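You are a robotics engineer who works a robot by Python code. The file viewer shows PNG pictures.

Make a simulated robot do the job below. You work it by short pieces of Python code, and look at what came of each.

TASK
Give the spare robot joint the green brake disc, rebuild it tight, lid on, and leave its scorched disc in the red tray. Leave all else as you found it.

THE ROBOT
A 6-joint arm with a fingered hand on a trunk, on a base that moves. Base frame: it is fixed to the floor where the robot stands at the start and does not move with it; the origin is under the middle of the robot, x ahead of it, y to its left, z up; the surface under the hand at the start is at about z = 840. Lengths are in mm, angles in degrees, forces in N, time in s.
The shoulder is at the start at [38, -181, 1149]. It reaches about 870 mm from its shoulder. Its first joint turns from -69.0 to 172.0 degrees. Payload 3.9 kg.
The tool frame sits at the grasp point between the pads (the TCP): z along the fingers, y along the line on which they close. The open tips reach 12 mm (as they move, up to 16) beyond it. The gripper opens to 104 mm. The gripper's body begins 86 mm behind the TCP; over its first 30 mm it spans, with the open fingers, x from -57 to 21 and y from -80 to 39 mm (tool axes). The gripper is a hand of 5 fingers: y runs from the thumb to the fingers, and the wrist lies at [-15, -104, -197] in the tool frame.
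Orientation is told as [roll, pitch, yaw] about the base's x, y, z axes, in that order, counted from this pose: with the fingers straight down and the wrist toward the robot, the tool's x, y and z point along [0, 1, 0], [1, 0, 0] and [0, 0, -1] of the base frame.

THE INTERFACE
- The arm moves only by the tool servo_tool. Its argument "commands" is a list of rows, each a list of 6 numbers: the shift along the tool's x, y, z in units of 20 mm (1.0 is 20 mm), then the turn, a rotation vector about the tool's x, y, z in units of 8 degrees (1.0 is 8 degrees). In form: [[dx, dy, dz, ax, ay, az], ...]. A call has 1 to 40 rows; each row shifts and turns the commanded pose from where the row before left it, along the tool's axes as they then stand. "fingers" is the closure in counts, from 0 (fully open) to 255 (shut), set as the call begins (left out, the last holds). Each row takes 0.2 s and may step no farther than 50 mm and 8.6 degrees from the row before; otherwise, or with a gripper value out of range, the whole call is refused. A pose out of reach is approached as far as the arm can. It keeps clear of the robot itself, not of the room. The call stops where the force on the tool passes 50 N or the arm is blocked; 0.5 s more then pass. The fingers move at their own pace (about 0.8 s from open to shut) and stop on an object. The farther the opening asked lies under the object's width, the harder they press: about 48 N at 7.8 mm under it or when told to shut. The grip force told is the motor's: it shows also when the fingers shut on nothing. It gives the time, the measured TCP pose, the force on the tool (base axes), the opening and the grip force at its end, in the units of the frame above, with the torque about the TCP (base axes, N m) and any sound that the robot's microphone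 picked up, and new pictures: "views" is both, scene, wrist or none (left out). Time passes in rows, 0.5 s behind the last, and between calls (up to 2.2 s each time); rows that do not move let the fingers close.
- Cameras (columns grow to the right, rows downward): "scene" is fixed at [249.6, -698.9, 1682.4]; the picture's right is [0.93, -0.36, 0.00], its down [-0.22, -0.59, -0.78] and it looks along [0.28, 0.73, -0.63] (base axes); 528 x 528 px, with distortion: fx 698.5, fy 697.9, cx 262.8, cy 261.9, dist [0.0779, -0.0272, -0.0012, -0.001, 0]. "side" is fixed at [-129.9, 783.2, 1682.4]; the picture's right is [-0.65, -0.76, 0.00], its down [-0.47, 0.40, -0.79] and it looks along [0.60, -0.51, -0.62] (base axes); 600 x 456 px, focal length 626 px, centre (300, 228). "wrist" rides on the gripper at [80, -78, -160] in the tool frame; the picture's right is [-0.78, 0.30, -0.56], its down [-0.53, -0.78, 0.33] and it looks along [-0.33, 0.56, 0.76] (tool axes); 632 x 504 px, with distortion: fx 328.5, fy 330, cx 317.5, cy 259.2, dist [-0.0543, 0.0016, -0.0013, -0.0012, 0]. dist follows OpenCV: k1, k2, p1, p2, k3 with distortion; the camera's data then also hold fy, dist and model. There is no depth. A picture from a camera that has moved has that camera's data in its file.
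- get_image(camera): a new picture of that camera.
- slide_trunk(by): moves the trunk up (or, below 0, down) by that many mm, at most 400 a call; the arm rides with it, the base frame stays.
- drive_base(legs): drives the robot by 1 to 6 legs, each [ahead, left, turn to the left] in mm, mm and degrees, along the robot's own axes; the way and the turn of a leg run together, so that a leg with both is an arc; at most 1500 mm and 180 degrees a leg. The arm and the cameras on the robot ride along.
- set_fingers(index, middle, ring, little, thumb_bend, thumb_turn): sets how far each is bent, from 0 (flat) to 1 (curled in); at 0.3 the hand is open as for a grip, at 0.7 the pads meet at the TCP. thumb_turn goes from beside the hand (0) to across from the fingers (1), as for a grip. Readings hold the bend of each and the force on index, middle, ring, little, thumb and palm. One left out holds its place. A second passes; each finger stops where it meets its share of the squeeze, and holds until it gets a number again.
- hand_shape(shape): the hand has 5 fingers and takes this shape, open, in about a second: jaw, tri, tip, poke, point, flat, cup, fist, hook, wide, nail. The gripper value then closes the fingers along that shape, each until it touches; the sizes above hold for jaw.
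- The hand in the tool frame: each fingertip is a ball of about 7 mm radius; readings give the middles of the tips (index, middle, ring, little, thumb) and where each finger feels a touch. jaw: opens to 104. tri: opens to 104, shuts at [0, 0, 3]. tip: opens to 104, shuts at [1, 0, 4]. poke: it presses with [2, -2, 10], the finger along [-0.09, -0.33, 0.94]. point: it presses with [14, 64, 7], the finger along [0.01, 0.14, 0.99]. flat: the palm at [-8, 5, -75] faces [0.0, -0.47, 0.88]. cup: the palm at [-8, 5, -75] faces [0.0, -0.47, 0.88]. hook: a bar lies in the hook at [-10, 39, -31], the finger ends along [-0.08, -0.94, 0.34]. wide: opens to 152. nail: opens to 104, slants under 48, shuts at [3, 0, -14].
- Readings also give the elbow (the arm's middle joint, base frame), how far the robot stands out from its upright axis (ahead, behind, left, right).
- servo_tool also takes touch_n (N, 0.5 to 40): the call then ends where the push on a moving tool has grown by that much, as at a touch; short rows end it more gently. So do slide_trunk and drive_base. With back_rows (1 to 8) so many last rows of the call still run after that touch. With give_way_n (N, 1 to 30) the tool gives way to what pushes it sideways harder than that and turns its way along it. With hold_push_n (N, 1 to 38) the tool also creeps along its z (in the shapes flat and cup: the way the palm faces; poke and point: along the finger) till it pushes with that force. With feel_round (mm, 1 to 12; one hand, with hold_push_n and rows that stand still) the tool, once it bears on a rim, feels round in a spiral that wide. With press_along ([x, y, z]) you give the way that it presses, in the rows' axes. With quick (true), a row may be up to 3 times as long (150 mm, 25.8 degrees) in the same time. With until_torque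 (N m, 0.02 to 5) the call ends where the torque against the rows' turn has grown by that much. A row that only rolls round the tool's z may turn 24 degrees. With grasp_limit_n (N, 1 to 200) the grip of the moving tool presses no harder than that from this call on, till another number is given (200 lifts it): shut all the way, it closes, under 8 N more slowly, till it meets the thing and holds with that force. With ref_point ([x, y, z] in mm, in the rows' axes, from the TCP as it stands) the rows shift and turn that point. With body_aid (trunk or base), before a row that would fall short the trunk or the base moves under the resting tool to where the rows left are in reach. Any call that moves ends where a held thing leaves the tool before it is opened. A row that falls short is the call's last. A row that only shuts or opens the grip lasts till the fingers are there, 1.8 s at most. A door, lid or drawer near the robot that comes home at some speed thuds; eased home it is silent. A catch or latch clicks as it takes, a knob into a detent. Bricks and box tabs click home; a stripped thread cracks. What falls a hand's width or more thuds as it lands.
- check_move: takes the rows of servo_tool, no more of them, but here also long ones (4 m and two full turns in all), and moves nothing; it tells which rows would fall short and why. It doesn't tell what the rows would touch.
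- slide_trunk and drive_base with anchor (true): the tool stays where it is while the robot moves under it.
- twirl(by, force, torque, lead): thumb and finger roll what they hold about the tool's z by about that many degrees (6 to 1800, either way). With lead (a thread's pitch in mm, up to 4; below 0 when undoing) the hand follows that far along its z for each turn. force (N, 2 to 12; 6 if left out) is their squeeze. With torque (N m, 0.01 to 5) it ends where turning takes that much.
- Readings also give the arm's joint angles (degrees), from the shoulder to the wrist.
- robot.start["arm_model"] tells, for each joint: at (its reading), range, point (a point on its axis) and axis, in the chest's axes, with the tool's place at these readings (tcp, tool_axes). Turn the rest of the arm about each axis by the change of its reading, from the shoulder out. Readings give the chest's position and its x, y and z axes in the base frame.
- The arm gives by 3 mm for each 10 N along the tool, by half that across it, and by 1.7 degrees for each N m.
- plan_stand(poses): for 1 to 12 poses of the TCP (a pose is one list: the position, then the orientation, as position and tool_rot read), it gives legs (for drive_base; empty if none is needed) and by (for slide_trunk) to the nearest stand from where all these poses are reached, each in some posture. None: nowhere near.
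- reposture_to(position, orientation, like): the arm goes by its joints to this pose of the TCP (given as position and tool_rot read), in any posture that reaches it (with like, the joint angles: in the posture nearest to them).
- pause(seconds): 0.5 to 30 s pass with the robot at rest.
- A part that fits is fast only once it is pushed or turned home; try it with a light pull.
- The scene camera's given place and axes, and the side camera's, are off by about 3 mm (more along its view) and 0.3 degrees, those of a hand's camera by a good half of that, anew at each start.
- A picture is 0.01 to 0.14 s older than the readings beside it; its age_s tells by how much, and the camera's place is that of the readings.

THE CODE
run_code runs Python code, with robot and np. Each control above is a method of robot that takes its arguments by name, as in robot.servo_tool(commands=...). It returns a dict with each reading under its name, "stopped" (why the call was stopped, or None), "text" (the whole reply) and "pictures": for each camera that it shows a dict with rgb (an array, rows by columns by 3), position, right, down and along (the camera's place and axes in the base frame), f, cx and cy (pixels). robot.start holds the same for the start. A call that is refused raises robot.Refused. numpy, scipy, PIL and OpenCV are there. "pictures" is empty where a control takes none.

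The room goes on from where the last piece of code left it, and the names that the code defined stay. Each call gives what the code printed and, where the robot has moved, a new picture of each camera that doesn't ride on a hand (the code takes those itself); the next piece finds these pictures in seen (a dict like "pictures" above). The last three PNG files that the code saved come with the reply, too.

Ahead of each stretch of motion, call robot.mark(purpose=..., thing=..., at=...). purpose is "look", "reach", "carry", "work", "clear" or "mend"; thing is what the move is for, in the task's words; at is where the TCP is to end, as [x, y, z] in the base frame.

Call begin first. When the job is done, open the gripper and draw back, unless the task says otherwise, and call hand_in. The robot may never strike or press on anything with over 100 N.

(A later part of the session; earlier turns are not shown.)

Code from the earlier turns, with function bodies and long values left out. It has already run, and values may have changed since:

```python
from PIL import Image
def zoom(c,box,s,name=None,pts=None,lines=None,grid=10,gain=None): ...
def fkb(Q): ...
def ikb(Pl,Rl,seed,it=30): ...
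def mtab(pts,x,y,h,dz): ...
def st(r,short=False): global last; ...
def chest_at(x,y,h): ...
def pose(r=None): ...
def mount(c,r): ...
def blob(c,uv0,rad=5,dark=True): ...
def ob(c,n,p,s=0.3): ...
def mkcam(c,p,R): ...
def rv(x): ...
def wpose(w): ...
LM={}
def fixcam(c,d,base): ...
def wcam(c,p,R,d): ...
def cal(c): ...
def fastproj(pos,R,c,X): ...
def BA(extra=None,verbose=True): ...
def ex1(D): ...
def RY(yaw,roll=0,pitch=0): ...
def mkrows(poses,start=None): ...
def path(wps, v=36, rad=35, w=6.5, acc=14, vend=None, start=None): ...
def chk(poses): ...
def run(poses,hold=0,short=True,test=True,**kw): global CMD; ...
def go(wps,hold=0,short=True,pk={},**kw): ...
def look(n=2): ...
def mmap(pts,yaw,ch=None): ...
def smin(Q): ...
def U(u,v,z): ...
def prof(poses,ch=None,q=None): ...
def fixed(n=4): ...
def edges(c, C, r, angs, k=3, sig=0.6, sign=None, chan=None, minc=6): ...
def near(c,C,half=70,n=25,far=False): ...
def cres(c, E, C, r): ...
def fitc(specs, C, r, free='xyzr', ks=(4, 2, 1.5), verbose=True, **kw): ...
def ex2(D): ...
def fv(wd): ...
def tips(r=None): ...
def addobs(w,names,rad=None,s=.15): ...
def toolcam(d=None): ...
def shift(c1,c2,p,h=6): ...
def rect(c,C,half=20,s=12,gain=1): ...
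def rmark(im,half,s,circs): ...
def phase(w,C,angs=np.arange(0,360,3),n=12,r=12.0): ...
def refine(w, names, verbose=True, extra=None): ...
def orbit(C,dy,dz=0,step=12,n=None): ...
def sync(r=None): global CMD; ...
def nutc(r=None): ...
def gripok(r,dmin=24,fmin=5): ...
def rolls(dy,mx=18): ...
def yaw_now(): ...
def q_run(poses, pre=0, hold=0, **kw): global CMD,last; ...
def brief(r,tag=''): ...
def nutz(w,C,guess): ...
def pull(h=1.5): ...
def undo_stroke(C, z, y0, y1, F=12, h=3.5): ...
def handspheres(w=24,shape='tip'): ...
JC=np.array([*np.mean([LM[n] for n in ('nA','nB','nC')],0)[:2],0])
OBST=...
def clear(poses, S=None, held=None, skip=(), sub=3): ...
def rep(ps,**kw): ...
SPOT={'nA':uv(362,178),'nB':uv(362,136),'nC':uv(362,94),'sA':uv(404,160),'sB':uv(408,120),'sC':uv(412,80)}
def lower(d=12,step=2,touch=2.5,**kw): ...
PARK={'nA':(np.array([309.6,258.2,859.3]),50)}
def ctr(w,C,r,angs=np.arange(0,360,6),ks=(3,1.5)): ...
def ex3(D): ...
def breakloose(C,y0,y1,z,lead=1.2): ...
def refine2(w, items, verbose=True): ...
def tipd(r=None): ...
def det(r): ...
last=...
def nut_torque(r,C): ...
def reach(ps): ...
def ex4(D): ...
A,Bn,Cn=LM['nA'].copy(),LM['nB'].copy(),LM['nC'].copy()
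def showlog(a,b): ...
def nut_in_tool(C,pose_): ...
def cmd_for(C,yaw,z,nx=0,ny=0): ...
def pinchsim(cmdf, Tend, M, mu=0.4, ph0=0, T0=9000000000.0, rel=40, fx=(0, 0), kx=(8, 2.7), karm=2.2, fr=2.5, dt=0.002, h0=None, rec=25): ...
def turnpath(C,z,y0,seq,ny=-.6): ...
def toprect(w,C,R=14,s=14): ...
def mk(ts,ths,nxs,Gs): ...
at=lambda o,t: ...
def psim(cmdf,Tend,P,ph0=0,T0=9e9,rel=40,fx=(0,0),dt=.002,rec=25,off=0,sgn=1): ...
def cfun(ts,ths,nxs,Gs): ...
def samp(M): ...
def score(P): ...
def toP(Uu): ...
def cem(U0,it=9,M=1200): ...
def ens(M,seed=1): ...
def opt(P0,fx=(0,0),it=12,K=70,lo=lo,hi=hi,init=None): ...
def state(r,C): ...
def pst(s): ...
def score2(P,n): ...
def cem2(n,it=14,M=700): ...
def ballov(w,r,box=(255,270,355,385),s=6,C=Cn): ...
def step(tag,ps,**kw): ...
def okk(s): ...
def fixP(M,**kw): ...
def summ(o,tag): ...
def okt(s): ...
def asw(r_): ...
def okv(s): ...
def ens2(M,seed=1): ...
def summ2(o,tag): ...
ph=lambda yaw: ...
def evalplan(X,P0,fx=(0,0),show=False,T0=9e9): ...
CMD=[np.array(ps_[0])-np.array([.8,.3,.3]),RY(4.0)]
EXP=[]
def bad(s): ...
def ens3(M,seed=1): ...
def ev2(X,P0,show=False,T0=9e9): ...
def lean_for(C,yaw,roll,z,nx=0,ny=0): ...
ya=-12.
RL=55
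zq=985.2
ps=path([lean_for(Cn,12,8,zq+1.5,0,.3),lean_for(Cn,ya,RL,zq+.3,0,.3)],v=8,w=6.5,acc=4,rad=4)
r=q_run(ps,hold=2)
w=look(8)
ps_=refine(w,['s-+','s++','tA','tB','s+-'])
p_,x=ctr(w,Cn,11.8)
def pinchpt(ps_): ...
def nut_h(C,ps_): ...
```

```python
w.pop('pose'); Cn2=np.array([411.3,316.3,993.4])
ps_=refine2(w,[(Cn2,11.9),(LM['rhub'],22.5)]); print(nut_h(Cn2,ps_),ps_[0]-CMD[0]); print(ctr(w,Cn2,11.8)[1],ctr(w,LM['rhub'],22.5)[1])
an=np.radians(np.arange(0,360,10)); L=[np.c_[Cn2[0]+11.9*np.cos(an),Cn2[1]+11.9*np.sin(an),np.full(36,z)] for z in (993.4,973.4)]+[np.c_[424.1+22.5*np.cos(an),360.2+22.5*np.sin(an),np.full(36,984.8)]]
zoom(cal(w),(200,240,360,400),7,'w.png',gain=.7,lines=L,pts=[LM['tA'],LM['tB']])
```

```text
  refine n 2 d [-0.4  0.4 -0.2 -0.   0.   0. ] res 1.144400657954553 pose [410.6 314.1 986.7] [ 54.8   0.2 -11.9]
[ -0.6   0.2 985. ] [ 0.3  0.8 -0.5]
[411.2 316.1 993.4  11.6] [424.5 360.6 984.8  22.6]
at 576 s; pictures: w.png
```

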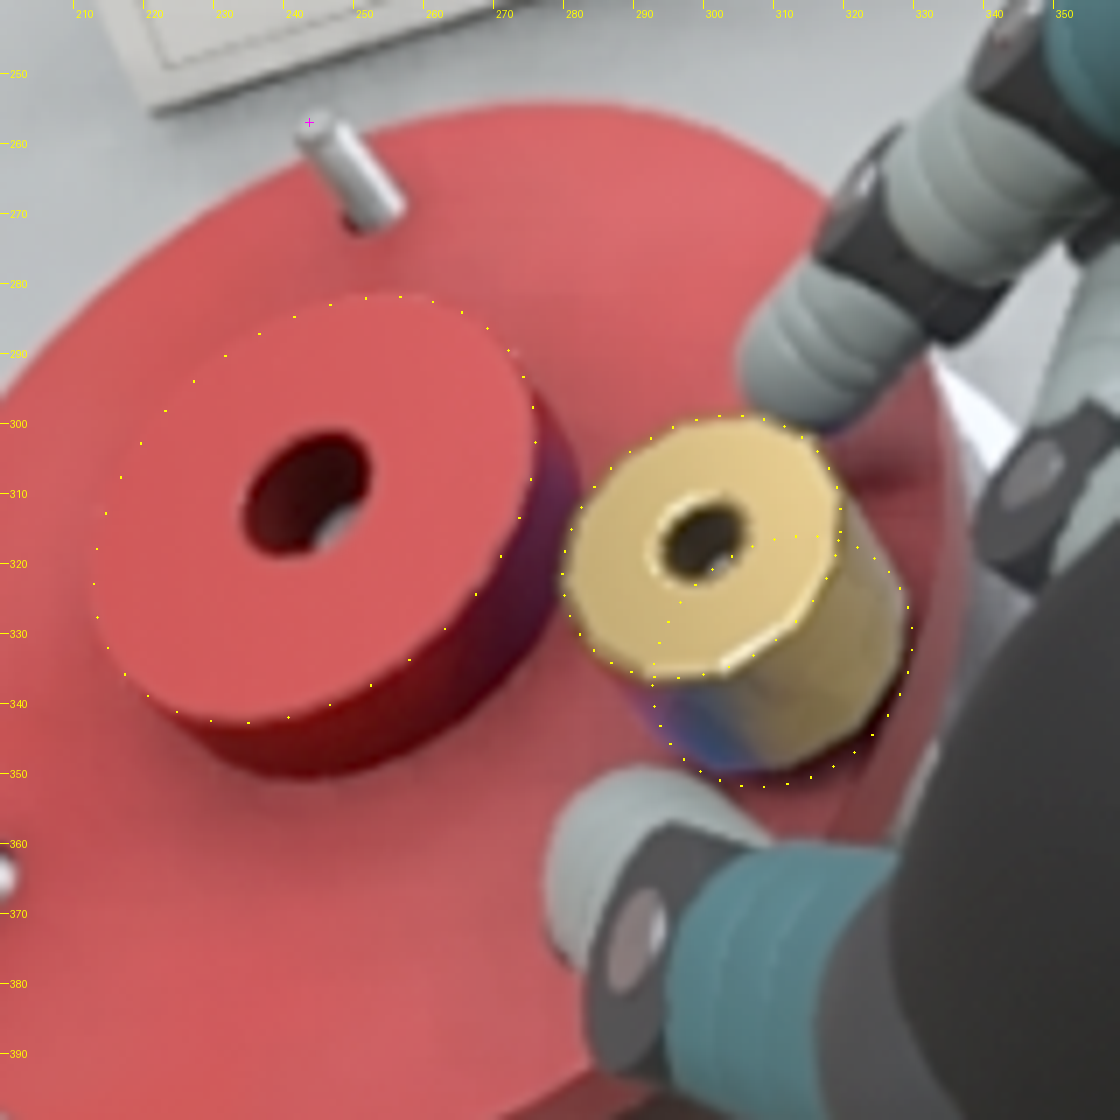

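```python
robot.mark(purpose='work',thing='third brass nut',at=[412,314,987])
def statel(r,C):
    t=np.array(r['fingertips']); P_=pose(r); nh=nut_h(C,P_); y=P_[1][:,1].copy(); y[2]=0; y/=np.linalg.norm(y); xh=np.array([-y[1],y[0],0]); F=np.array(r['ft_force'])
    W=P_[0]+t[[0,4]]@P_[1].T-np.array([C[0],C[1],0]); yw=np.degrees(np.arctan2(y[1],y[0]))
    aI=np.degrees(np.arctan2(W[0,1],W[0,0])); aT=np.degrees(np.arctan2(-W[1,1],-W[1,0]))
    return dict(t=r['clock'],yaw=yw,T=nut_torque(r,C),nx=nh[0],ny=nh[1],aI=aI,aT=aT,e=((aT-aI+180)%360-180)/2*np.pi/180*16,zI=W[0,2],zT=W[1,2],rI=np.hypot(*W[0,:2]),rT=np.hypot(*W[1,:2]),Fx=F@xh,Fy=F@y,Fz=F[2],g=r['grip_force'],fI=r['finger forces'][0],fT=r['finger forces'][4])
def stepl(tag,ps,C=None,**kw):
    r=q_run(ps,**kw); s=statel(r,Cn2 if C is None else C); EXP.append((r,s,tag)); return s
def badl(s): return bool(last['stopped'] or abs(s['e'])>6 or max(s['zI'],s['zT'])>991.5 or np.hypot(s['Fx'],s['Fy'])>30 or min(s['fI'],s['fT'])<4)
EXP=[]; yy=ya; why='end'; Tm=0
s=stepl('grip',[],pre=4,fingers=fv(5),grasp_limit_n=16,views='wrist')
if not badl(s): s=stepl('g28',[],pre=1,grasp_limit_n=28,views='wrist')
if not badl(s): s=stepl('g40',[],pre=1,grasp_limit_n=40,views='wrist')
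for n in (3,2):
    if badl(s): why='slip'; break
    c_=float(np.clip(s['e'],-3,3))
    s=stepl('turn',[lean_for(Cn,yy+8.3*(i+1),RL,zq,1.2-c_,.3) for i in range(n)],views='wrist'); yy+=8.3*n
if not last['stopped']: r=q_run([lean_for(Cn,yy,RL,zq,s['nx']*(1.1 if abs(s['nx'])>7 else .5),.3)],hold=2,fingers=fv(32))
else: r=q_run([],hold=2,fingers=fv(34))
print(why)
for r_,s,tag in EXP: print(tag,r_['fingertips'][0],r_['fingertips'][4],end=' '); pst(s)
brief(r,'open'); print(r['ft_force'],r['finger forces'])
for r_,_,_ in EXP: print(phase(asw(r_),Cn)[:2],end=' ')
w=look(6); ps_=refine2(w,[(Cn2,11.9),(LM['rhub'],22.5)]); print(nut_h(Cn2,ps_),phase(w,Cn),ps_[0]-CMD[0])
zoom(cal(w),(200,200,420,420),5,'w.png',gain=.7)
```

```text
end
grip [0.7, 15.6, 5.2] [1.0, -16.7, 2.8] t=577.2 yaw=-12.0 T=-0.05 nx=-0.5 ny=-1.6 aI=-4.6 aT=-13.7 e=-1.3 zI=983.2 zT=985.0 rI=17.4 rT=15.1 Fx=0.0 Fy=1.5 Fz=0.3 g=16.3 fI=16.4 fT=14.7
g28 [-0.4, 14.1, 4.0] [1.0, -16.7, 2.8] t=577.8 yaw=-11.9 T=-0.03 nx=-0.5 ny=-1.5 aI=-9.3 aT=-13.9 e=-0.6 zI=983.3 zT=985.3 rI=15.6 rT=15.2 Fx=0.9 Fy=1.8 Fz=-0.3 g=27.9 fI=26.3 fT=24.6
g40 [0.3, 16.0, 5.2] [-1.2, -13.7, 2.3] t=578.5 yaw=-12.0 T=-0.05 nx=0.4 ny=1.0 aI=-7.7 aT=-3.9 e=0.5 zI=984.6 zT=985.1 rI=15.0 rT=14.9 Fx=0.7 Fy=-4.3 Fz=0.5 g=39.8 fI=29.7 fT=34.3
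turn [-1.0, 15.9, 3.5] [3.0, -15.3, 3.4] t=579.7 yaw=12.3 T=-0.31 nx=1.3 ny=1.2 aI=5.1 aT=11.0 e=0.8 zI=981.6 zT=984.8 rI=14.8 rT=16.5 Fx=3.3 Fy=-1.3 Fz=0.3 g=40.2 fI=32.4 fT=34.8
turn [0.0, 17.2, 3.4] [-0.2, -14.6, 2.8] t=580.6 yaw=29.4 T=-0.12 nx=0.8 ny=0.9 aI=26.4 aT=34.7 e=1.2 zI=984.4 zT=984.7 rI=16.3 rT=15.6 Fx=2.2 Fy=-4.3 Fz=-0.2 g=40.1 fI=29.7 fT=34.4
open t583.0 p[412.8, 312.8, 986.1] yaw29.5 F[-0.43, -0.07, -0.24] Mz-0.01 ff0.0,0.0 i[-0.1 23.4  4. ] th[  1.4 -24.    1.7] 
[0.0, -0.3, 0.5] [0.0, 0.1, 0.1, 0.0, 0.0, 0.1]
(np.float64(16.2), np.float64(0.14)) (np.float64(16.2), np.float64(0.14)) (np.float64(17.2), np.float64(0.13)) (np.float64(25.2), np.float64(0.16)) (np.float64(19.0), np.float64(0.14))   refine n 2 d [-1.4  1.3  0.4 -0.   0.   0. ] res 1.101675418316128 pose [411.  314.1 986.4] [54.9  0.2 29.5]
[ -1.1   1.3 984.8] (np.float64(21.8), np.float64(0.16), np.int64(120)) [-1.5  1.  -0.4]
at 583 s; pictures: scene, side, w.png
```

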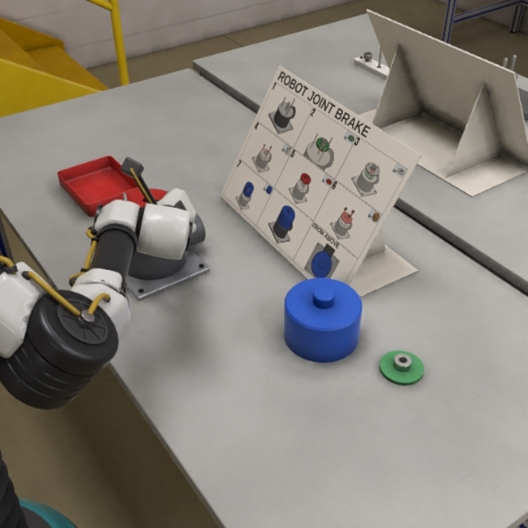

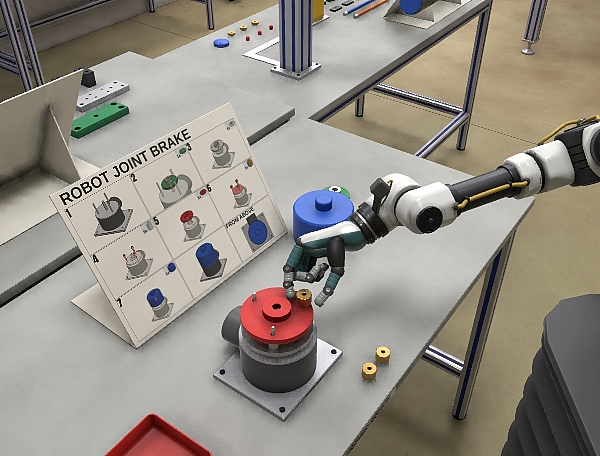

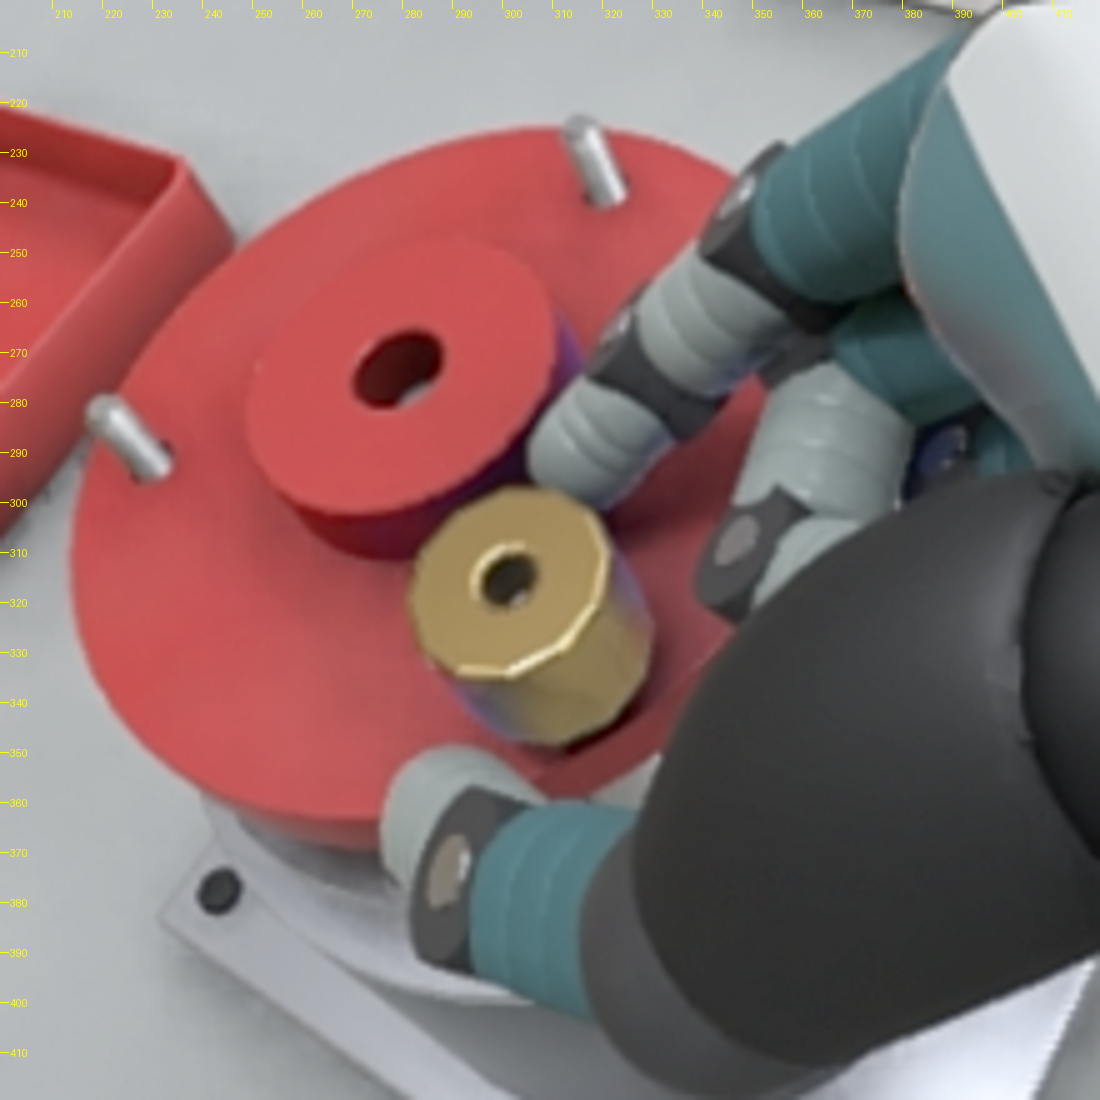

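```python
import inspect
S,D=fixed(3); w=look(2)
Image.fromarray(w['rgb']).save('w.png')
zoom(S,(150,100,400,330),4,'s.png',grid=20)
Image.fromarray(D['rgb']).resize((1200,912),Image.BICUBIC).save('d.png')
print(SPOT,PARK,Cn,Cn2,JC)
print({k:v for k,v in LM.items()})
```

```text
{'nA': array([309.5, 258.7]), 'nB': array([319.5, 217.9]), 'nC': array([329.4, 177.1]), 'sA': array([354.6, 251.1]), 'sB': array([368. , 213.2]), 'sC': array([381.3, 175.3])} {'nA': (array([309.6, 258.2, 859.3]), 50), 'nB': (array([319.6, 217.9, 859.2]), 50)} [411.2 316.1 993.4] [411.3 316.3 993.4] [424.1 360.1   0. ]
{'s-+': array([345.7, 416.4, 853.3]), 's--': array([380. , 274.7, 853.3]), 's+-': array([502.3, 304.5, 853.3]), 's++': array([467.9, 446.2, 853.3]), 'knob': array([ 424. ,  360.6, 1021.7]), 'hub': array([730. , -51.6, 863.7]), 'ibl': array([616.4, 520.3, 854.1]), 'ibr': array([695.8, 126.5, 853.4]), 'tl': array([ 757.8,  557.8, 1107.5]), 'tr': array([ 842.4,  145.6, 1105.9]), 'nA': array([392.2, 393.4, 993.4]), 'nB': array([468.5, 371.1, 993.3]), 'nC': array([411.2, 316.1, 993.4]), 'rhub': array([424.1, 360.2, 984.8]), 'tA': array([392.3, 393.5, 987.7]), 'tB': array([468.5, 371.1, 987.7])}
at 583 s; pictures: w.png, s.png, d.png
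```

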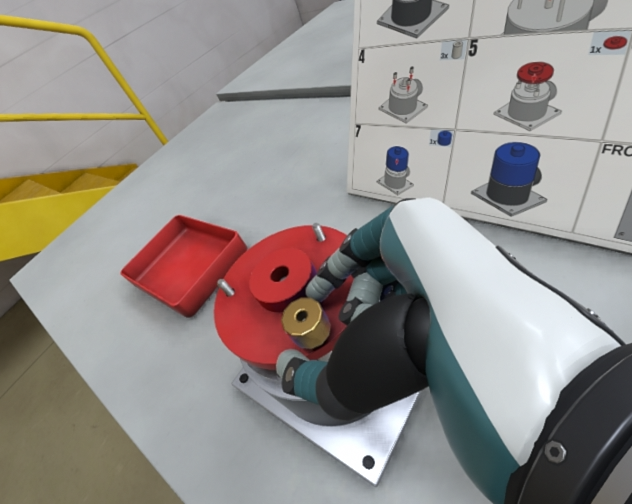

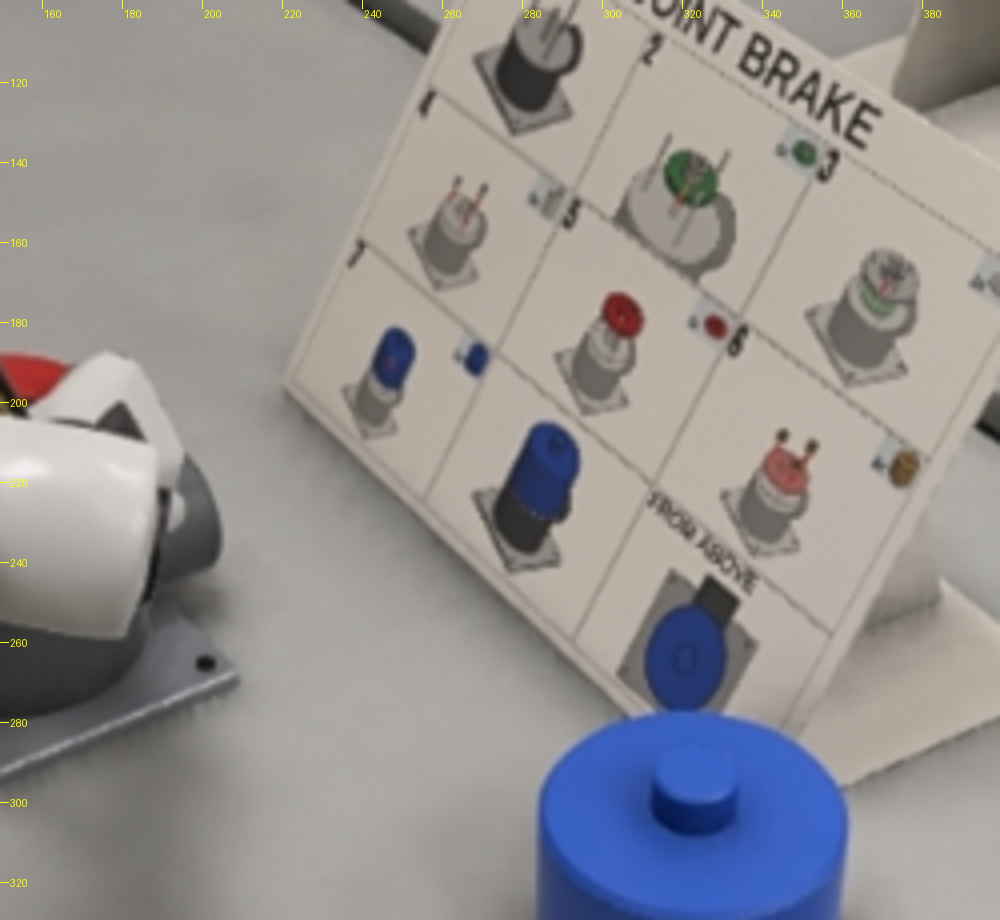

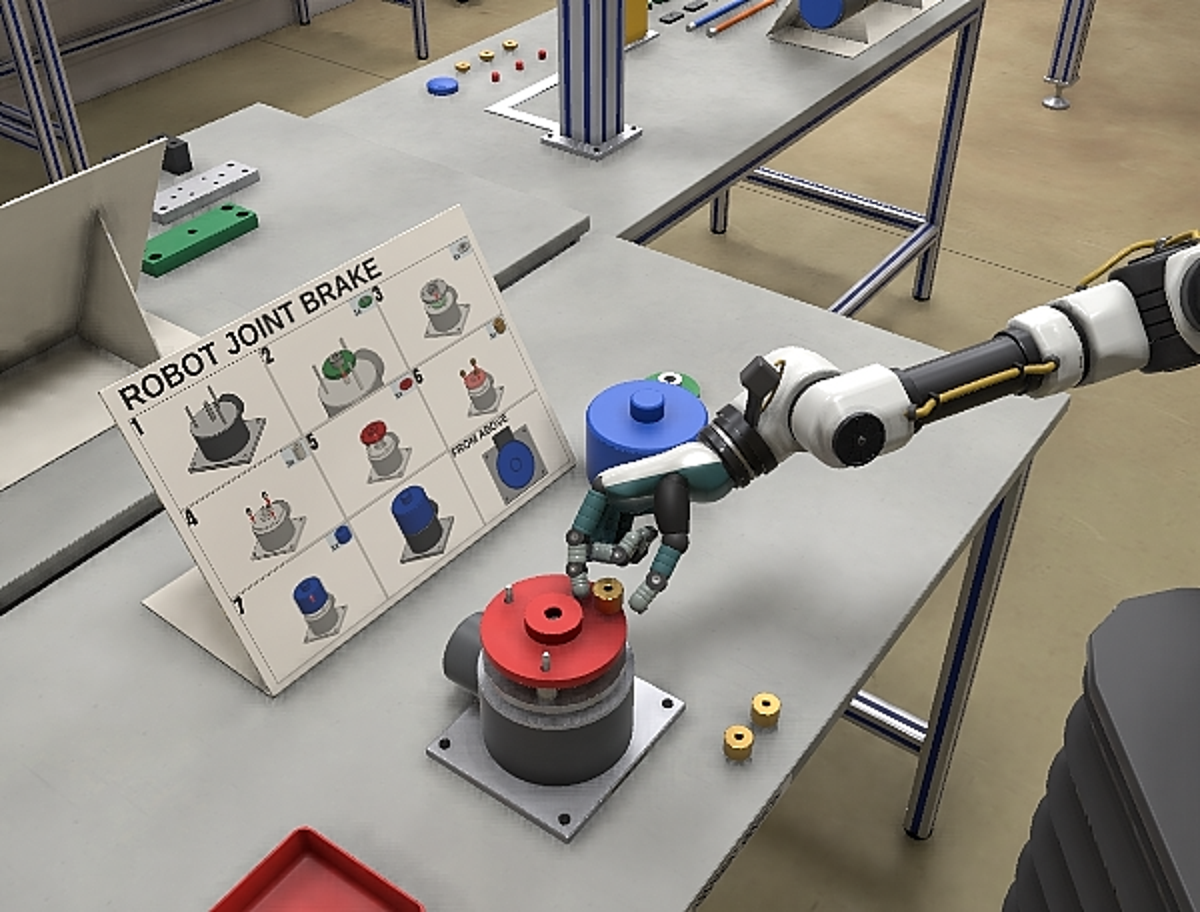

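```python
n=11; ss=(1-np.cos(np.linspace(0,np.pi,n+1)[1:]))/2*.5+np.linspace(0,1,n+1)[1:]*.5
ps=[lean_for(Cn,29.5+(-38-29.5)*s,55*(1-s),985.2+1.0*s,.4*(1-s)-.3*s,.3*(1-s)) for s in ss]
rows=np.array(mkrows(ps)); print(np.linalg.norm(rows[:,3:],axis=1)*8)
print(reach(ps)); pr=rep(ps,S=handspheres(33),skip=('nC',)); print(pr); print(ps[-1][0])
```

```text
[ 4.8  6.5  8.   9.2  9.9 10.2  9.9  9.2  8.   6.5  4.8]
(True, 'every row is in reach')
rows 11 margin 6.0 smin 46.0 dq 16.0 [(4.1, 'stack', [412.0, 313.0, 987.0]), (4.2, 'hub', [412.0, 313.0, 987.0]), (44.3, 'stB', [412.0, 313.0, 987.0]), (45.2, 'stA', [411.0, 316.0, 990.0])]
[[ 412.  313.  987.   27.   46.   15.  -23.   51.  117.   48.  -25.   62.]
 [ 412.  313.  987.   25.   63.   16.  -22.   46.  119.   32.  -32.   73.]
 [ 412.  313.  988.   21.   68.   12.  -20.   39.  123.   20.  -44.   77.]
 [ 411.  314.  988.   19.   66.   15.  -15.   29.  125.   10.  -59.   75.]
 [ 411.  314.  988.   19.   69.   14.   -9.   17.  125.   -2.  -72.   71.]
 [ 411.  314.  989.   22.   76.   13.   -3.    7.  122.  -15.  -82.   67.]
 [ 411.  315.  989.   23.   83.   12.    3.   -0.  117.  -27.  -89.   65.]
 [ 411.  315.  989.   19.   91.    9.    8.   -4.  111.  -36.  -95.   66.]
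 [ 411.  316.  989.   15.   98.    6.   13.   -5.  106.  -41. -100.   68.]
 [ 411.  316.  989.   10.  105.    5.   16.   -6.  100.  -44. -105.   70.]
 [ 411.  316.  990.    6.  110.    4.   19.   -6.   96.  -45. -109.   72.]]
[411.2 316.1 989.5]
at 583 s; pictures: scene, side
```

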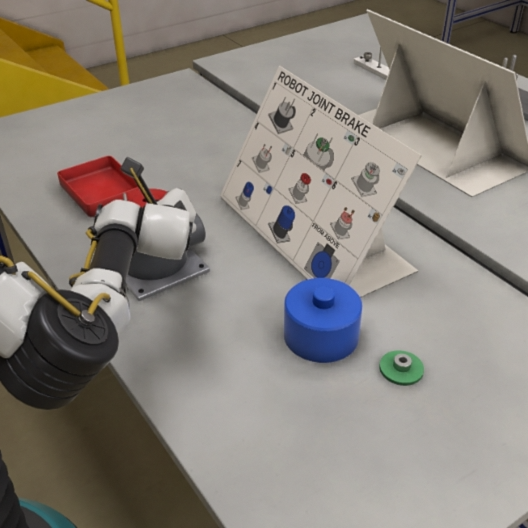

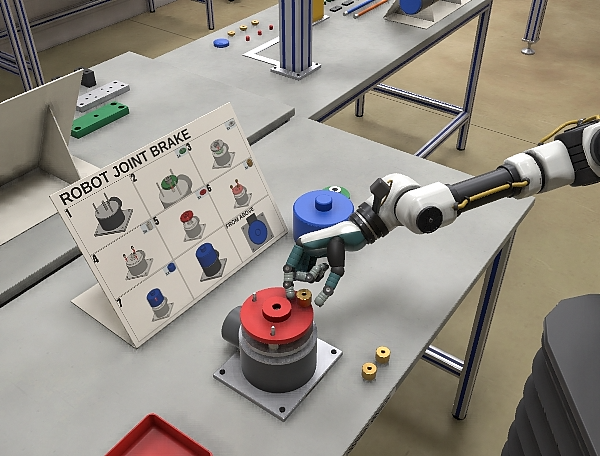

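```python
n=14; ss=(1-np.cos(np.linspace(0,np.pi,n+1)[1:]))/2*.5+np.linspace(0,1,n+1)[1:]*.5
ps=[lean_for(Cn,29.5+(-38-29.5)*s,55*(1-s),985.2+1.0*s,.4*(1-s)-.3*s,.3*(1-s)) for s in ss]
robot.mark(purpose='work',thing='third brass nut: spin it off its stud',at=[float(x) for x in ps[-1][0]])
r=q_run(ps,hold=1,fingers=fv(33),views='wrist'); brief(r,'upright'); w0=asw(r)
if not r['stopped'] and np.linalg.norm(r['ft_force'])<4:
    r=q_run(rolls(71),pre=1,fingers=255,grasp_limit_n=12,views='wrist'); brief(r,'turn'); det(r); print('T',nut_torque(r,Cn))
    w1=asw(r)
    print(phase(w0,Cn),phase(w1,Cn))
    im=Image.new('RGB',(1264,504)); im.paste(Image.fromarray(w0['rgb']),(0,0)); im.paste(Image.fromarray(w1['rgb']),(632,0)); im.save('w.png')
```

```text
upright t586.7 p[411.8, 316.6, 989.4] yaw-37.9 F[0.1, -0.8, -0.1] Mz0.01 ff0.1,0.0 i[-0.1 23.4  4. ] th[  0.4 -24.4   2.1] 
turn t589.1 p[410.6, 317.4, 989.2] yaw32.9 F[2.2, 2.1, 0.0] Mz-0.06 ff11.4,9.4 i[ 0.7 16.3  4.5] th[  2.5 -15.6   2. ] 
   d 31.9 w 19.6 g 11.4 [[0.5, 12.1, 3.6], None, None, None, [2.3, -11.6, 3.1]] F [2.2, 2.1, 0.0] M [0.02, -0.02, -0.06] None
T -0.06418247695202894
(np.float64(19.8), np.float64(0.12), np.int64(113)) (np.float64(7.5), np.float64(0.13), np.int64(109))
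at 589 s; pictures: scene, side, w.png
```

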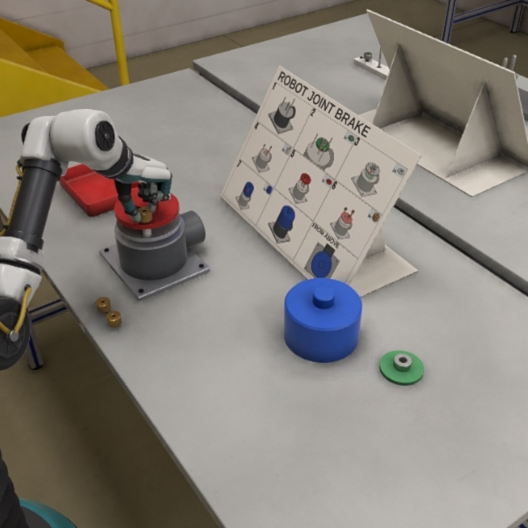

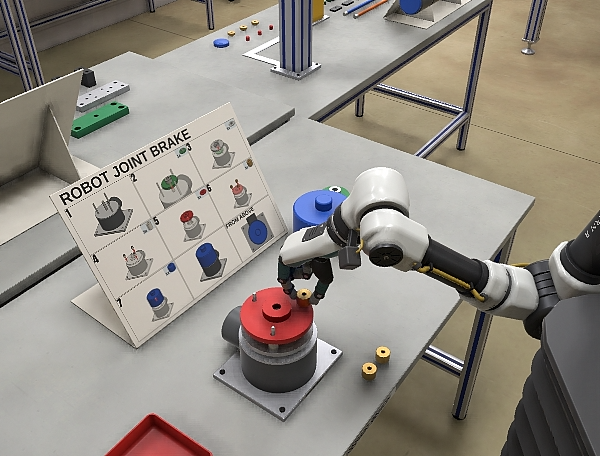

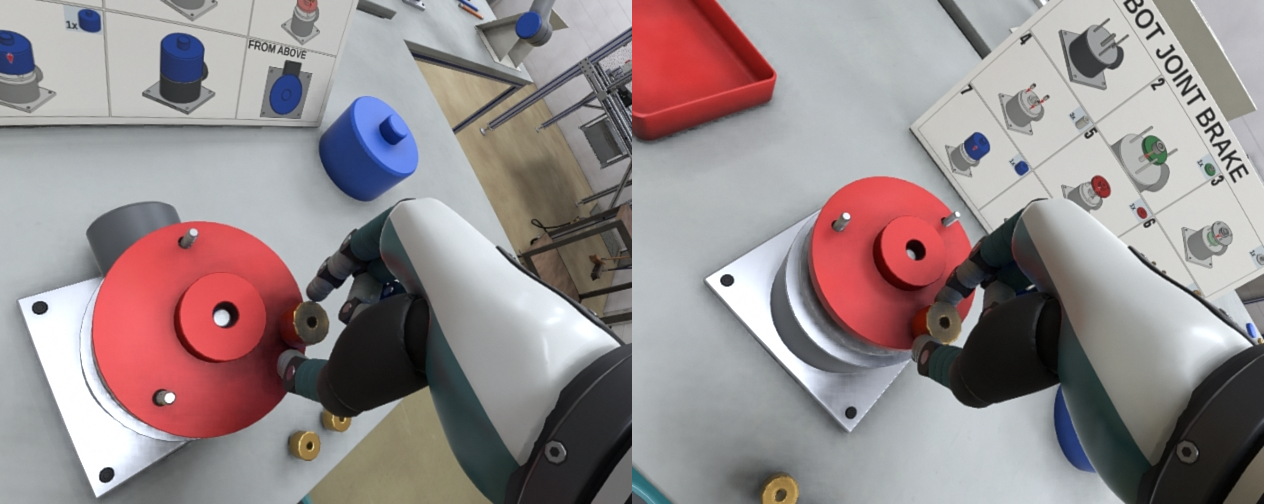

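```python
cum=106
for i in range(9):
    z=989.5+1.25*cum/360
    r=undo_stroke(Cn,z,-39,33,h=0)
    if r is None: break
    cum+=72
print(cum)
w=look(2); refine(w,['s-+','s--','tA','tB']); c=cal(w)
x=fitc([(c,np.arange(0,360,6))],Cn+[0,0,1.25*cum/360],12,free='xyz')
Image.fromarray(w['rgb']).save('w.png')
```

```text
turn t594.1 p[412.1, 316.9, 989.9] yaw33.2 F[1.1, 0.9, 0.6] Mz-0.02 ff11.6,10.1 i[-0.2 14.8  4.1] th[  2.3 -16.8   2.5] 
turn t599.0 p[411.8, 316.0, 991.2] yaw33.3 F[3.6, -1.3, 0.5] Mz-0.05 ff12.2,9.4 i[ 0.5 15.9  4.4] th[ -0.5 -17.7   1.9] 
turn t603.9 p[410.8, 315.3, 991.3] yaw33.3 F[1.9, -0.1, 0.0] Mz-0.06 ff11.0,10.3 i[ 1.1 16.9  4. ] th[  1.  -15.6   2.3] 
turn t609.0 p[412.3, 316.8, 991.3] yaw33.1 F[2.7, -1.2, 0.4] Mz0.0 ff12.7,11.1 i[-0.2 15.7  3.4] th[ -0.7 -16.8   3.7] 
turn t614.8 p[412.1, 316.9, 991.5] yaw33.1 F[0.6, 0.3, 1.9] Mz0.01 ff5.6,5.0 i[ 0.2 15.7  4.1] th[  2.1 -18.4   3.8] 
turn t619.8 p[412.5, 317.0, 990.4] yaw33.3 F[0.3, 0.4, 0.4] Mz-0.05 ff11.6,10.8 i[ 1.7 15.5  4. ] th[  0.7 -16.9   2.6] 
turn t625.0 p[412.9, 317.1, 990.2] yaw33.0 F[1.0, 1.5, -0.2] Mz-0.03 ff6.9,5.2 i[ 0.4 15.8  3.7] th[  1.  -17.7   2.7] 
turn t629.9 p[412.1, 316.0, 991.4] yaw33.1 F[3.3, 0.5, 0.9] Mz-0.02 ff12.6,9.9 i[ 0.7 16.   5.7] th[  0.2 -16.8   3.3] 
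turn t635.2 p[409.8, 316.7, 991.3] yaw33.1 F[3.4, -0.6, 0.9] Mz0.01 ff11.7,10.1 i[ 0.  15.8  3.8] th[  1.5 -17.1   2.9] 
754
  refine n 2 d [ 0.8 -0.2 -0.  -0.  -0.   0. ] res 0.28180653119022736 pose [411.2 316.2 991.4] [-0.2  0.1 33.1]
  fit [412.2 315.7 994.5  12. ] med|res| 0.28 n 54
at 635 s; pictures: scene, side, w.png
```

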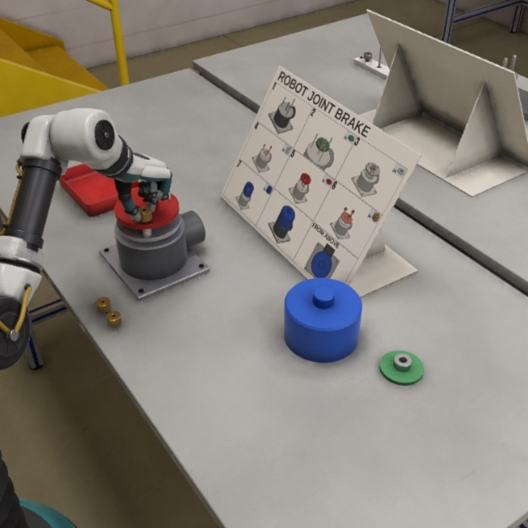

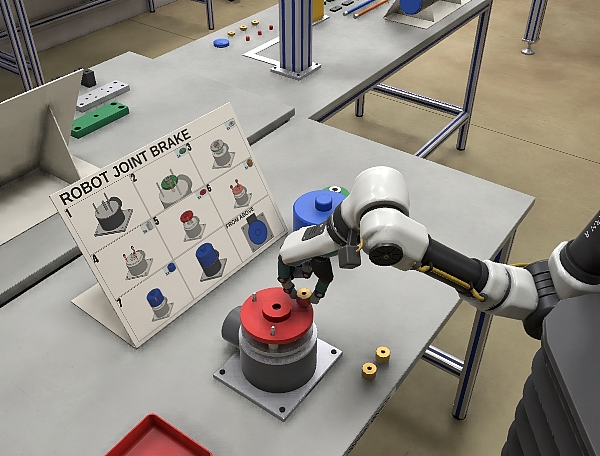

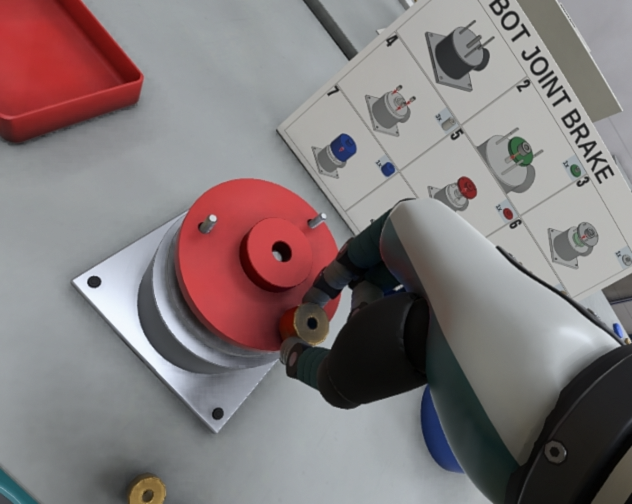

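```python
off=False
for i in range(14):
    z=989.5+1.25*cum/360
    h=3.5 if cum+72>=1460 else 0
    r=undo_stroke(Cn,z,-39,33,h=h)
    if r is None: break
    cum+=72
    if h and r['mean force'][2]>-1.6: off=True; break
print(cum,off,CMD[0])
w=look(2); refine(w,['s-+','s--','tA','tB']); c=cal(w)
x=fitc([(c,np.arange(0,360,6))],Cn+[0,0,1.25*cum/360+(3 if off else 0)],12,free='xyz')
Image.fromarray(w['rgb']).save('w.png')
```

```text
turn t641.0 p[411.4, 316.6, 991.6] yaw33.3 F[3.4, 0.6, -0.5] Mz-0.04 ff13.6,10.2 i[ 0.4 15.1  5.1] th[ -0.6 -17.3   3.2] 
turn t646.2 p[411.3, 315.7, 991.9] yaw33.1 F[-0.5, 0.1, 0.3] Mz0.0 ff10.1,9.9 i[ 0.3 16.1  3.8] th[ -0.4 -17.4   3.4] 
turn t651.2 p[411.3, 315.7, 991.9] yaw33.1 F[3.0, -1.1, -0.6] Mz-0.06 ff10.8,9.4 i[-0.3 16.4  3.6] th[ -0.1 -17.    1.9] 
turn t656.0 p[412.0, 315.7, 992.6] yaw33.1 F[2.7, -0.6, 0.1] Mz-0.03 ff11.4,9.5 i[ 0.3 15.8  5.3] th[  0.  -17.    2.3] 
turn t660.9 p[412.1, 315.6, 992.7] yaw33.0 F[2.6, -0.6, 0.2] Mz-0.02 ff12.1,10.4 i[ 0. 15.  4.] th[  0.1 -16.6   3.3] 
turn t666.5 p[410.4, 315.7, 993.7] yaw33.1 F[-2.9, 1.7, 1.0] Mz-0.03 ff9.7,10.7 i[ 0.5 16.   2.3] th[  2.3 -17.5   2.9] 
turn t671.7 p[412.4, 316.6, 991.3] yaw33.2 F[2.3, -0.9, -0.1] Mz-0.03 ff12.2,10.1 i[ 0.8 16.2  4.5] th[ -0.3 -17.8   2.7] 
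turn t677.1 p[411.6, 315.8, 993.7] yaw33.4 F[1.5, 2.1, -0.1] Mz-0.03 ff9.9,7.5 i[-0.8 15.5  4.2] th[ -0.3 -17.4   2.2] 
turn t682.1 p[410.4, 316.1, 993.2] yaw32.8 F[3.0, -0.5, 0.7] Mz-0.03 ff12.5,11.2 i[-0.6 16.7  3.8] th[  0.  -17.2   3.6] 
turn t687.4 p[411.7, 315.6, 994.9] yaw32.7 F[1.02, 0.41, -4.78] Mz-0.02 ff9.8,9.0 i[ 0.6 16.   4.4] th[  0.6 -16.3   1.7] 
turn t693.5 p[412.4, 316.4, 995.1] yaw33.1 F[1.76, -0.43, -4.24] Mz-0.03 ff10.5,10.5 i[ 0.  15.7  4.1] th[ -0.5 -17.5   3.2] 
turn t699.3 p[411.7, 315.6, 998.6] yaw33.1 F[0.47, 0.62, -0.8] Mz0.02 ff10.5,9.8 i[-0.4 16.2  4.3] th[  0.8 -18.4   2.2] 
1618 True [411.2 316.1 998.4]
  refine n 2 d [-0.4 -0.2  0.2 -0.   0.   0. ] res 0.595759392680506 pose [411.1 315.9 998.1] [-0.1  0.1 33.1]
  fit [ 412.   315.8 1000.3   12. ] med|res| 0.3 n 58
at 699 s; pictures: scene, side, w.png
```

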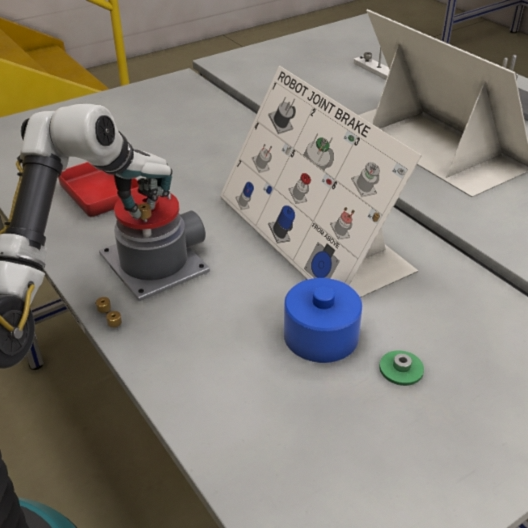

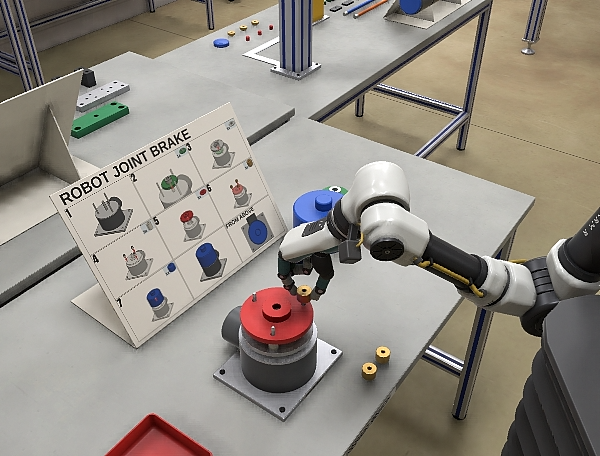

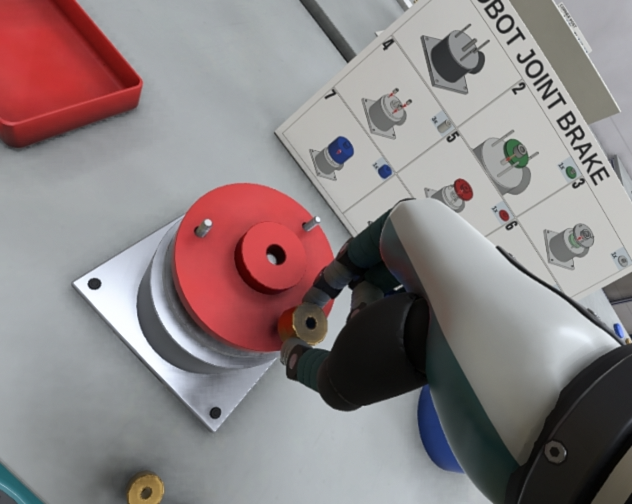

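```python
del OBST['nC']; OBST['stC']=(411.2,316.1,3,988)
T=np.r_[SPOT['nC'],864]
p0=CMD[0].copy()
ps1=[(p0+[0,0,d],CMD[1]) for d in (4,9,15)]
ps2=path([(p0+[0,0,30],None),(np.r_[372,245,1010],42),(np.r_[T[:2],905],50),(T,50)],start=ps1[-1],rad=[15,45,25],vend=6)
ps=ps1+ps2
print(reach(ps)); pr=rep(ps,held=(12,17),skip=('stC',)); print(pr[:,:6])
```

```text
(True, 'every row is in reach')
rows 14 margin 6.0 smin 23.0 dq 12.0 [(8.6, 'hub', [411.0, 316.0, 1000.0]), (9.2, 'stack', [411.0, 316.0, 1000.0]), (15.0, 'pB', [329.0, 177.0, 868.0]), (45.4, 'stB', [411.0, 316.0, 1000.0])]
[[ 411.  316. 1002.   22.   66.    1.]
 [ 411.  316. 1007.   21.   65.    1.]
 [ 411.  316. 1013.   21.   63.    1.]
 [ 410.  314. 1022.   19.   61.    2.]
 [ 401.  297. 1023.   15.   52.    5.]
 [ 385.  269. 1016.   10.   40.   10.]
 [ 371.  245. 1001.    6.   29.   12.]
 [ 359.  225.  978.    7.   23.   12.]
 [ 349.  208.  953.    8.   23.    8.]
 [ 338.  191.  927.   11.   27.    7.]
 [ 331.  180.  902.   14.   36.    5.]
 [ 329.  177.  882.   17.   49.    7.]
 [ 329.  177.  869.   19.   57.    4.]
 [ 329.  177.  864.   20.   60.    1.]]
at 699 s; pictures: scene, side
```

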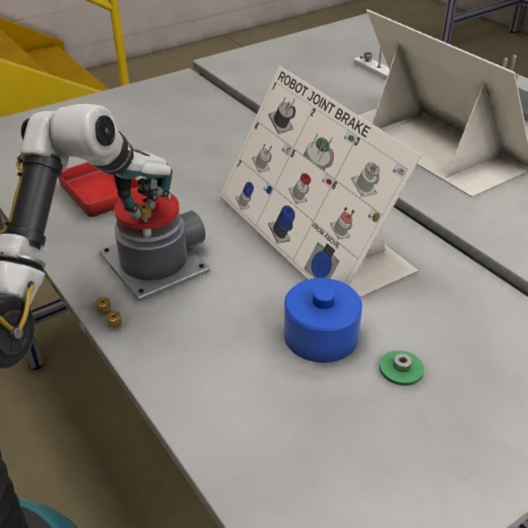

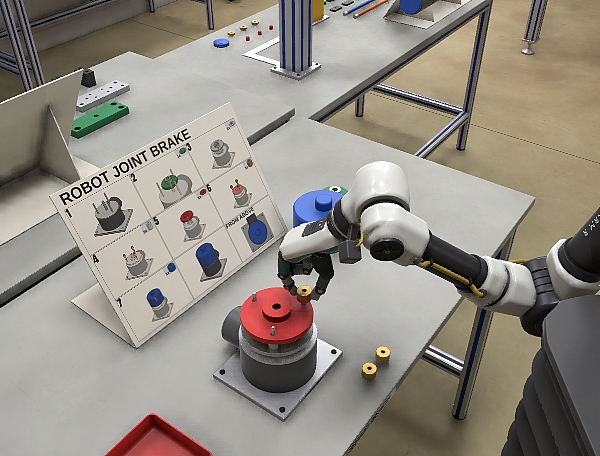

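```python
best=None
for wp in [(372,255,1000),(368,262,1000),(362,262,995),(372,262,1005),(360,255,990)]:
  for yw in (36,42,50):
    ps2=path([(p0+[0,0,28],None),(np.array(wp),yw),(np.r_[T[:2],890],50),(T,50)],start=ps1[-1],rad=[13,45,22],vend=6)
    pr=prof(ps1+ps2); c=clear(ps1+ps2,held=(12,17),skip=('stC',))
    print(wp,yw,pr[:,3].min(),pr[:,4].min(),pr[:,5].max(),c[:3])
    sc=min(pr[:,4].min(),30)+min(pr[:,3].min(),8)*.5
    if c[0][0]>8 and (best is None or sc>best[0]): best=(sc,ps1+ps2,wp,yw)
print(best[2:]); ps=best[1]
ok=reach(ps); print(ok)
if ok[0]:
    robot.mark(purpose='carry',thing='third brass nut: set it aside on the table',at=[float(T[0]),float(T[1]),859.])
    r=q_run(ps); brief(r,'over')
    if gripok(r):
        r=lower(9,1.5,3.0); brief(r,'down')
```

```text
(372, 255, 1000) 36 8.0 37.0 11.0 [(8.6, 'hub', [411.0, 316.0, 1000.0]), (9.2, 'stack', [411.0, 316.0, 1000.0]), (13.9, 'pB', [332.0, 182.0, 891.0])]
(372, 255, 1000) 42 8.0 34.0 11.0 [(8.6, 'hub', [411.0, 316.0, 1000.0]), (9.2, 'stack', [411.0, 316.0, 1000.0]), (13.9, 'pB', [332.0, 182.0, 891.0])]
(372, 255, 1000) 50 8.0 30.0 11.0 [(8.6, 'hub', [411.0, 316.0, 1000.0]), (9.2, 'stack', [411.0, 316.0, 1000.0]), (14.5, 'pB', [333.0, 183.0, 894.0])]
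(368, 262, 1000) 36 8.0 39.0 11.0 [(8.6, 'hub', [411.0, 316.0, 1000.0]), (9.2, 'stack', [411.0, 316.0, 1000.0]), (13.5, 'pB', [332.0, 182.0, 890.0])]
(368, 262, 1000) 42 8.0 37.0 10.0 [(8.6, 'hub', [411.0, 316.0, 1000.0]), (9.2, 'stack', [411.0, 316.0, 1000.0]), (13.5, 'pB', [332.0, 182.0, 890.0])]
(368, 262, 1000) 50 8.0 33.0 10.0 [(8.6, 'hub', [411.0, 316.0, 1000.0]), (9.2, 'stack', [411.0, 316.0, 1000.0]), (14.2, 'pB', [331.0, 181.0, 888.0])]
(362, 262, 995) 36 8.0 41.0 11.0 [(8.6, 'hub', [411.0, 316.0, 1000.0]), (9.2, 'stack', [411.0, 316.0, 1000.0]), (13.2, 'pB', [331.0, 182.0, 890.0])]
(362, 262, 995) 42 8.0 38.0 10.0 [(8.6, 'hub', [411.0, 316.0, 1000.0]), (9.2, 'stack', [411.0, 316.0, 1000.0]), (13.2, 'pB', [331.0, 182.0, 890.0])]
(362, 262, 995) 50 8.0 35.0 10.0 [(8.6, 'hub', [411.0, 316.0, 1000.0]), (9.2, 'stack', [411.0, 316.0, 1000.0]), (14.1, 'pB', [331.0, 181.0, 888.0])]
(372, 262, 1005) 36 8.0 38.0 11.0 [(8.6, 'hub', [411.0, 316.0, 1000.0]), (9.2, 'stack', [411.0, 316.0, 1000.0]), (13.7, 'pB', [332.0, 182.0, 891.0])]
(372, 262, 1005) 42 8.0 35.0 10.0 [(8.6, 'hub', [411.0, 316.0, 1000.0]), (9.2, 'stack', [411.0, 316.0, 1000.0]), (13.7, 'pB', [332.0, 182.0, 891.0])]
(372, 262, 1005) 50 8.0 31.0 11.0 [(8.6, 'hub', [411.0, 316.0, 1000.0]), (9.2, 'stack', [411.0, 316.0, 1000.0]), (14.3, 'pB', [331.0, 181.0, 889.0])]
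(360, 255, 990) 36 8.0 40.0 11.0 [(8.6, 'hub', [411.0, 316.0, 1000.0]), (9.2, 'stack', [411.0, 316.0, 1000.0]), (13.4, 'pB', [331.0, 182.0, 890.0])]
(360, 255, 990) 42 8.0 38.0 11.0 [(8.6, 'hub', [411.0, 316.0, 1000.0]), (9.2, 'stack', [411.0, 316.0, 1000.0]), (13.4, 'pB', [331.0, 182.0, 890.0])]
(360, 255, 990) 50 8.0 34.0 11.0 [(8.6, 'hub', [411.0, 316.0, 1000.0]), (9.2, 'stack', [411.0, 316.0, 1000.0]), (13.2, 'pB', [331.0, 182.0, 891.0])]
((372, 255, 1000), 36)
(True, 'every row is in reach')
over t703.2 p[329.2, 176.6, 863.1] yaw50.1 F[-0.1, 0.2, -2.4] Mz0.01 ff10.5,10.6 i[-0.4 16.2  4.3] th[  0.1 -17.9   2. ] 
t704.9 pos[328.9, 176.5, 859.0] rot[0.2, -0.1, 50.1] F[0.2, 1.2, 0.9] M[0.02, 0.01, 0.0] w18.8 g11.8 STOP:stopped in row 6: the force on the tool changed by as much as was asked; the commanded pose now lies on the row's line, as far along as the tool got
   touch: [[-1.3, 11.0, 3.9], None, None, None, [0.7, -12.0, 3.5]]
   joints allow a turn about the tool's z of: [60.0, -120.0]
   stops so far: 1, the hardest at 61 N
   stopped in row 6: the force on the tool changed by as much as was asked; the commanded pose now lies on the row's line, as far along as the tool got
   q[-38.7, 33.4, 0.0, 124.0, 10.6, -46.7, 25.6] ff[11.0, 0.0, 0.1, 0.1, 10.5, 0.1] tips[[-0.1, 14.7, 3.4], [-7.9, -3.3, -57.4], [-24.6, -5.7, -64.9], [-37.2, -6.2, -68.9], [0.1, -17.9, 2.0]]
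   text: 
   cmd [328.9 176.5 859. ] [ 0.  0. 50.] d [0. 0. 0.]
down t704.9 p[328.9, 176.5, 859.0] yaw50.1 F[0.2, 1.2, 0.9] Mz0.0 ff11.0,10.5 i[-0.1 14.7  3.4] th[  0.1 -17.9   2. ]
at 705 s; pictures: scene, side
```

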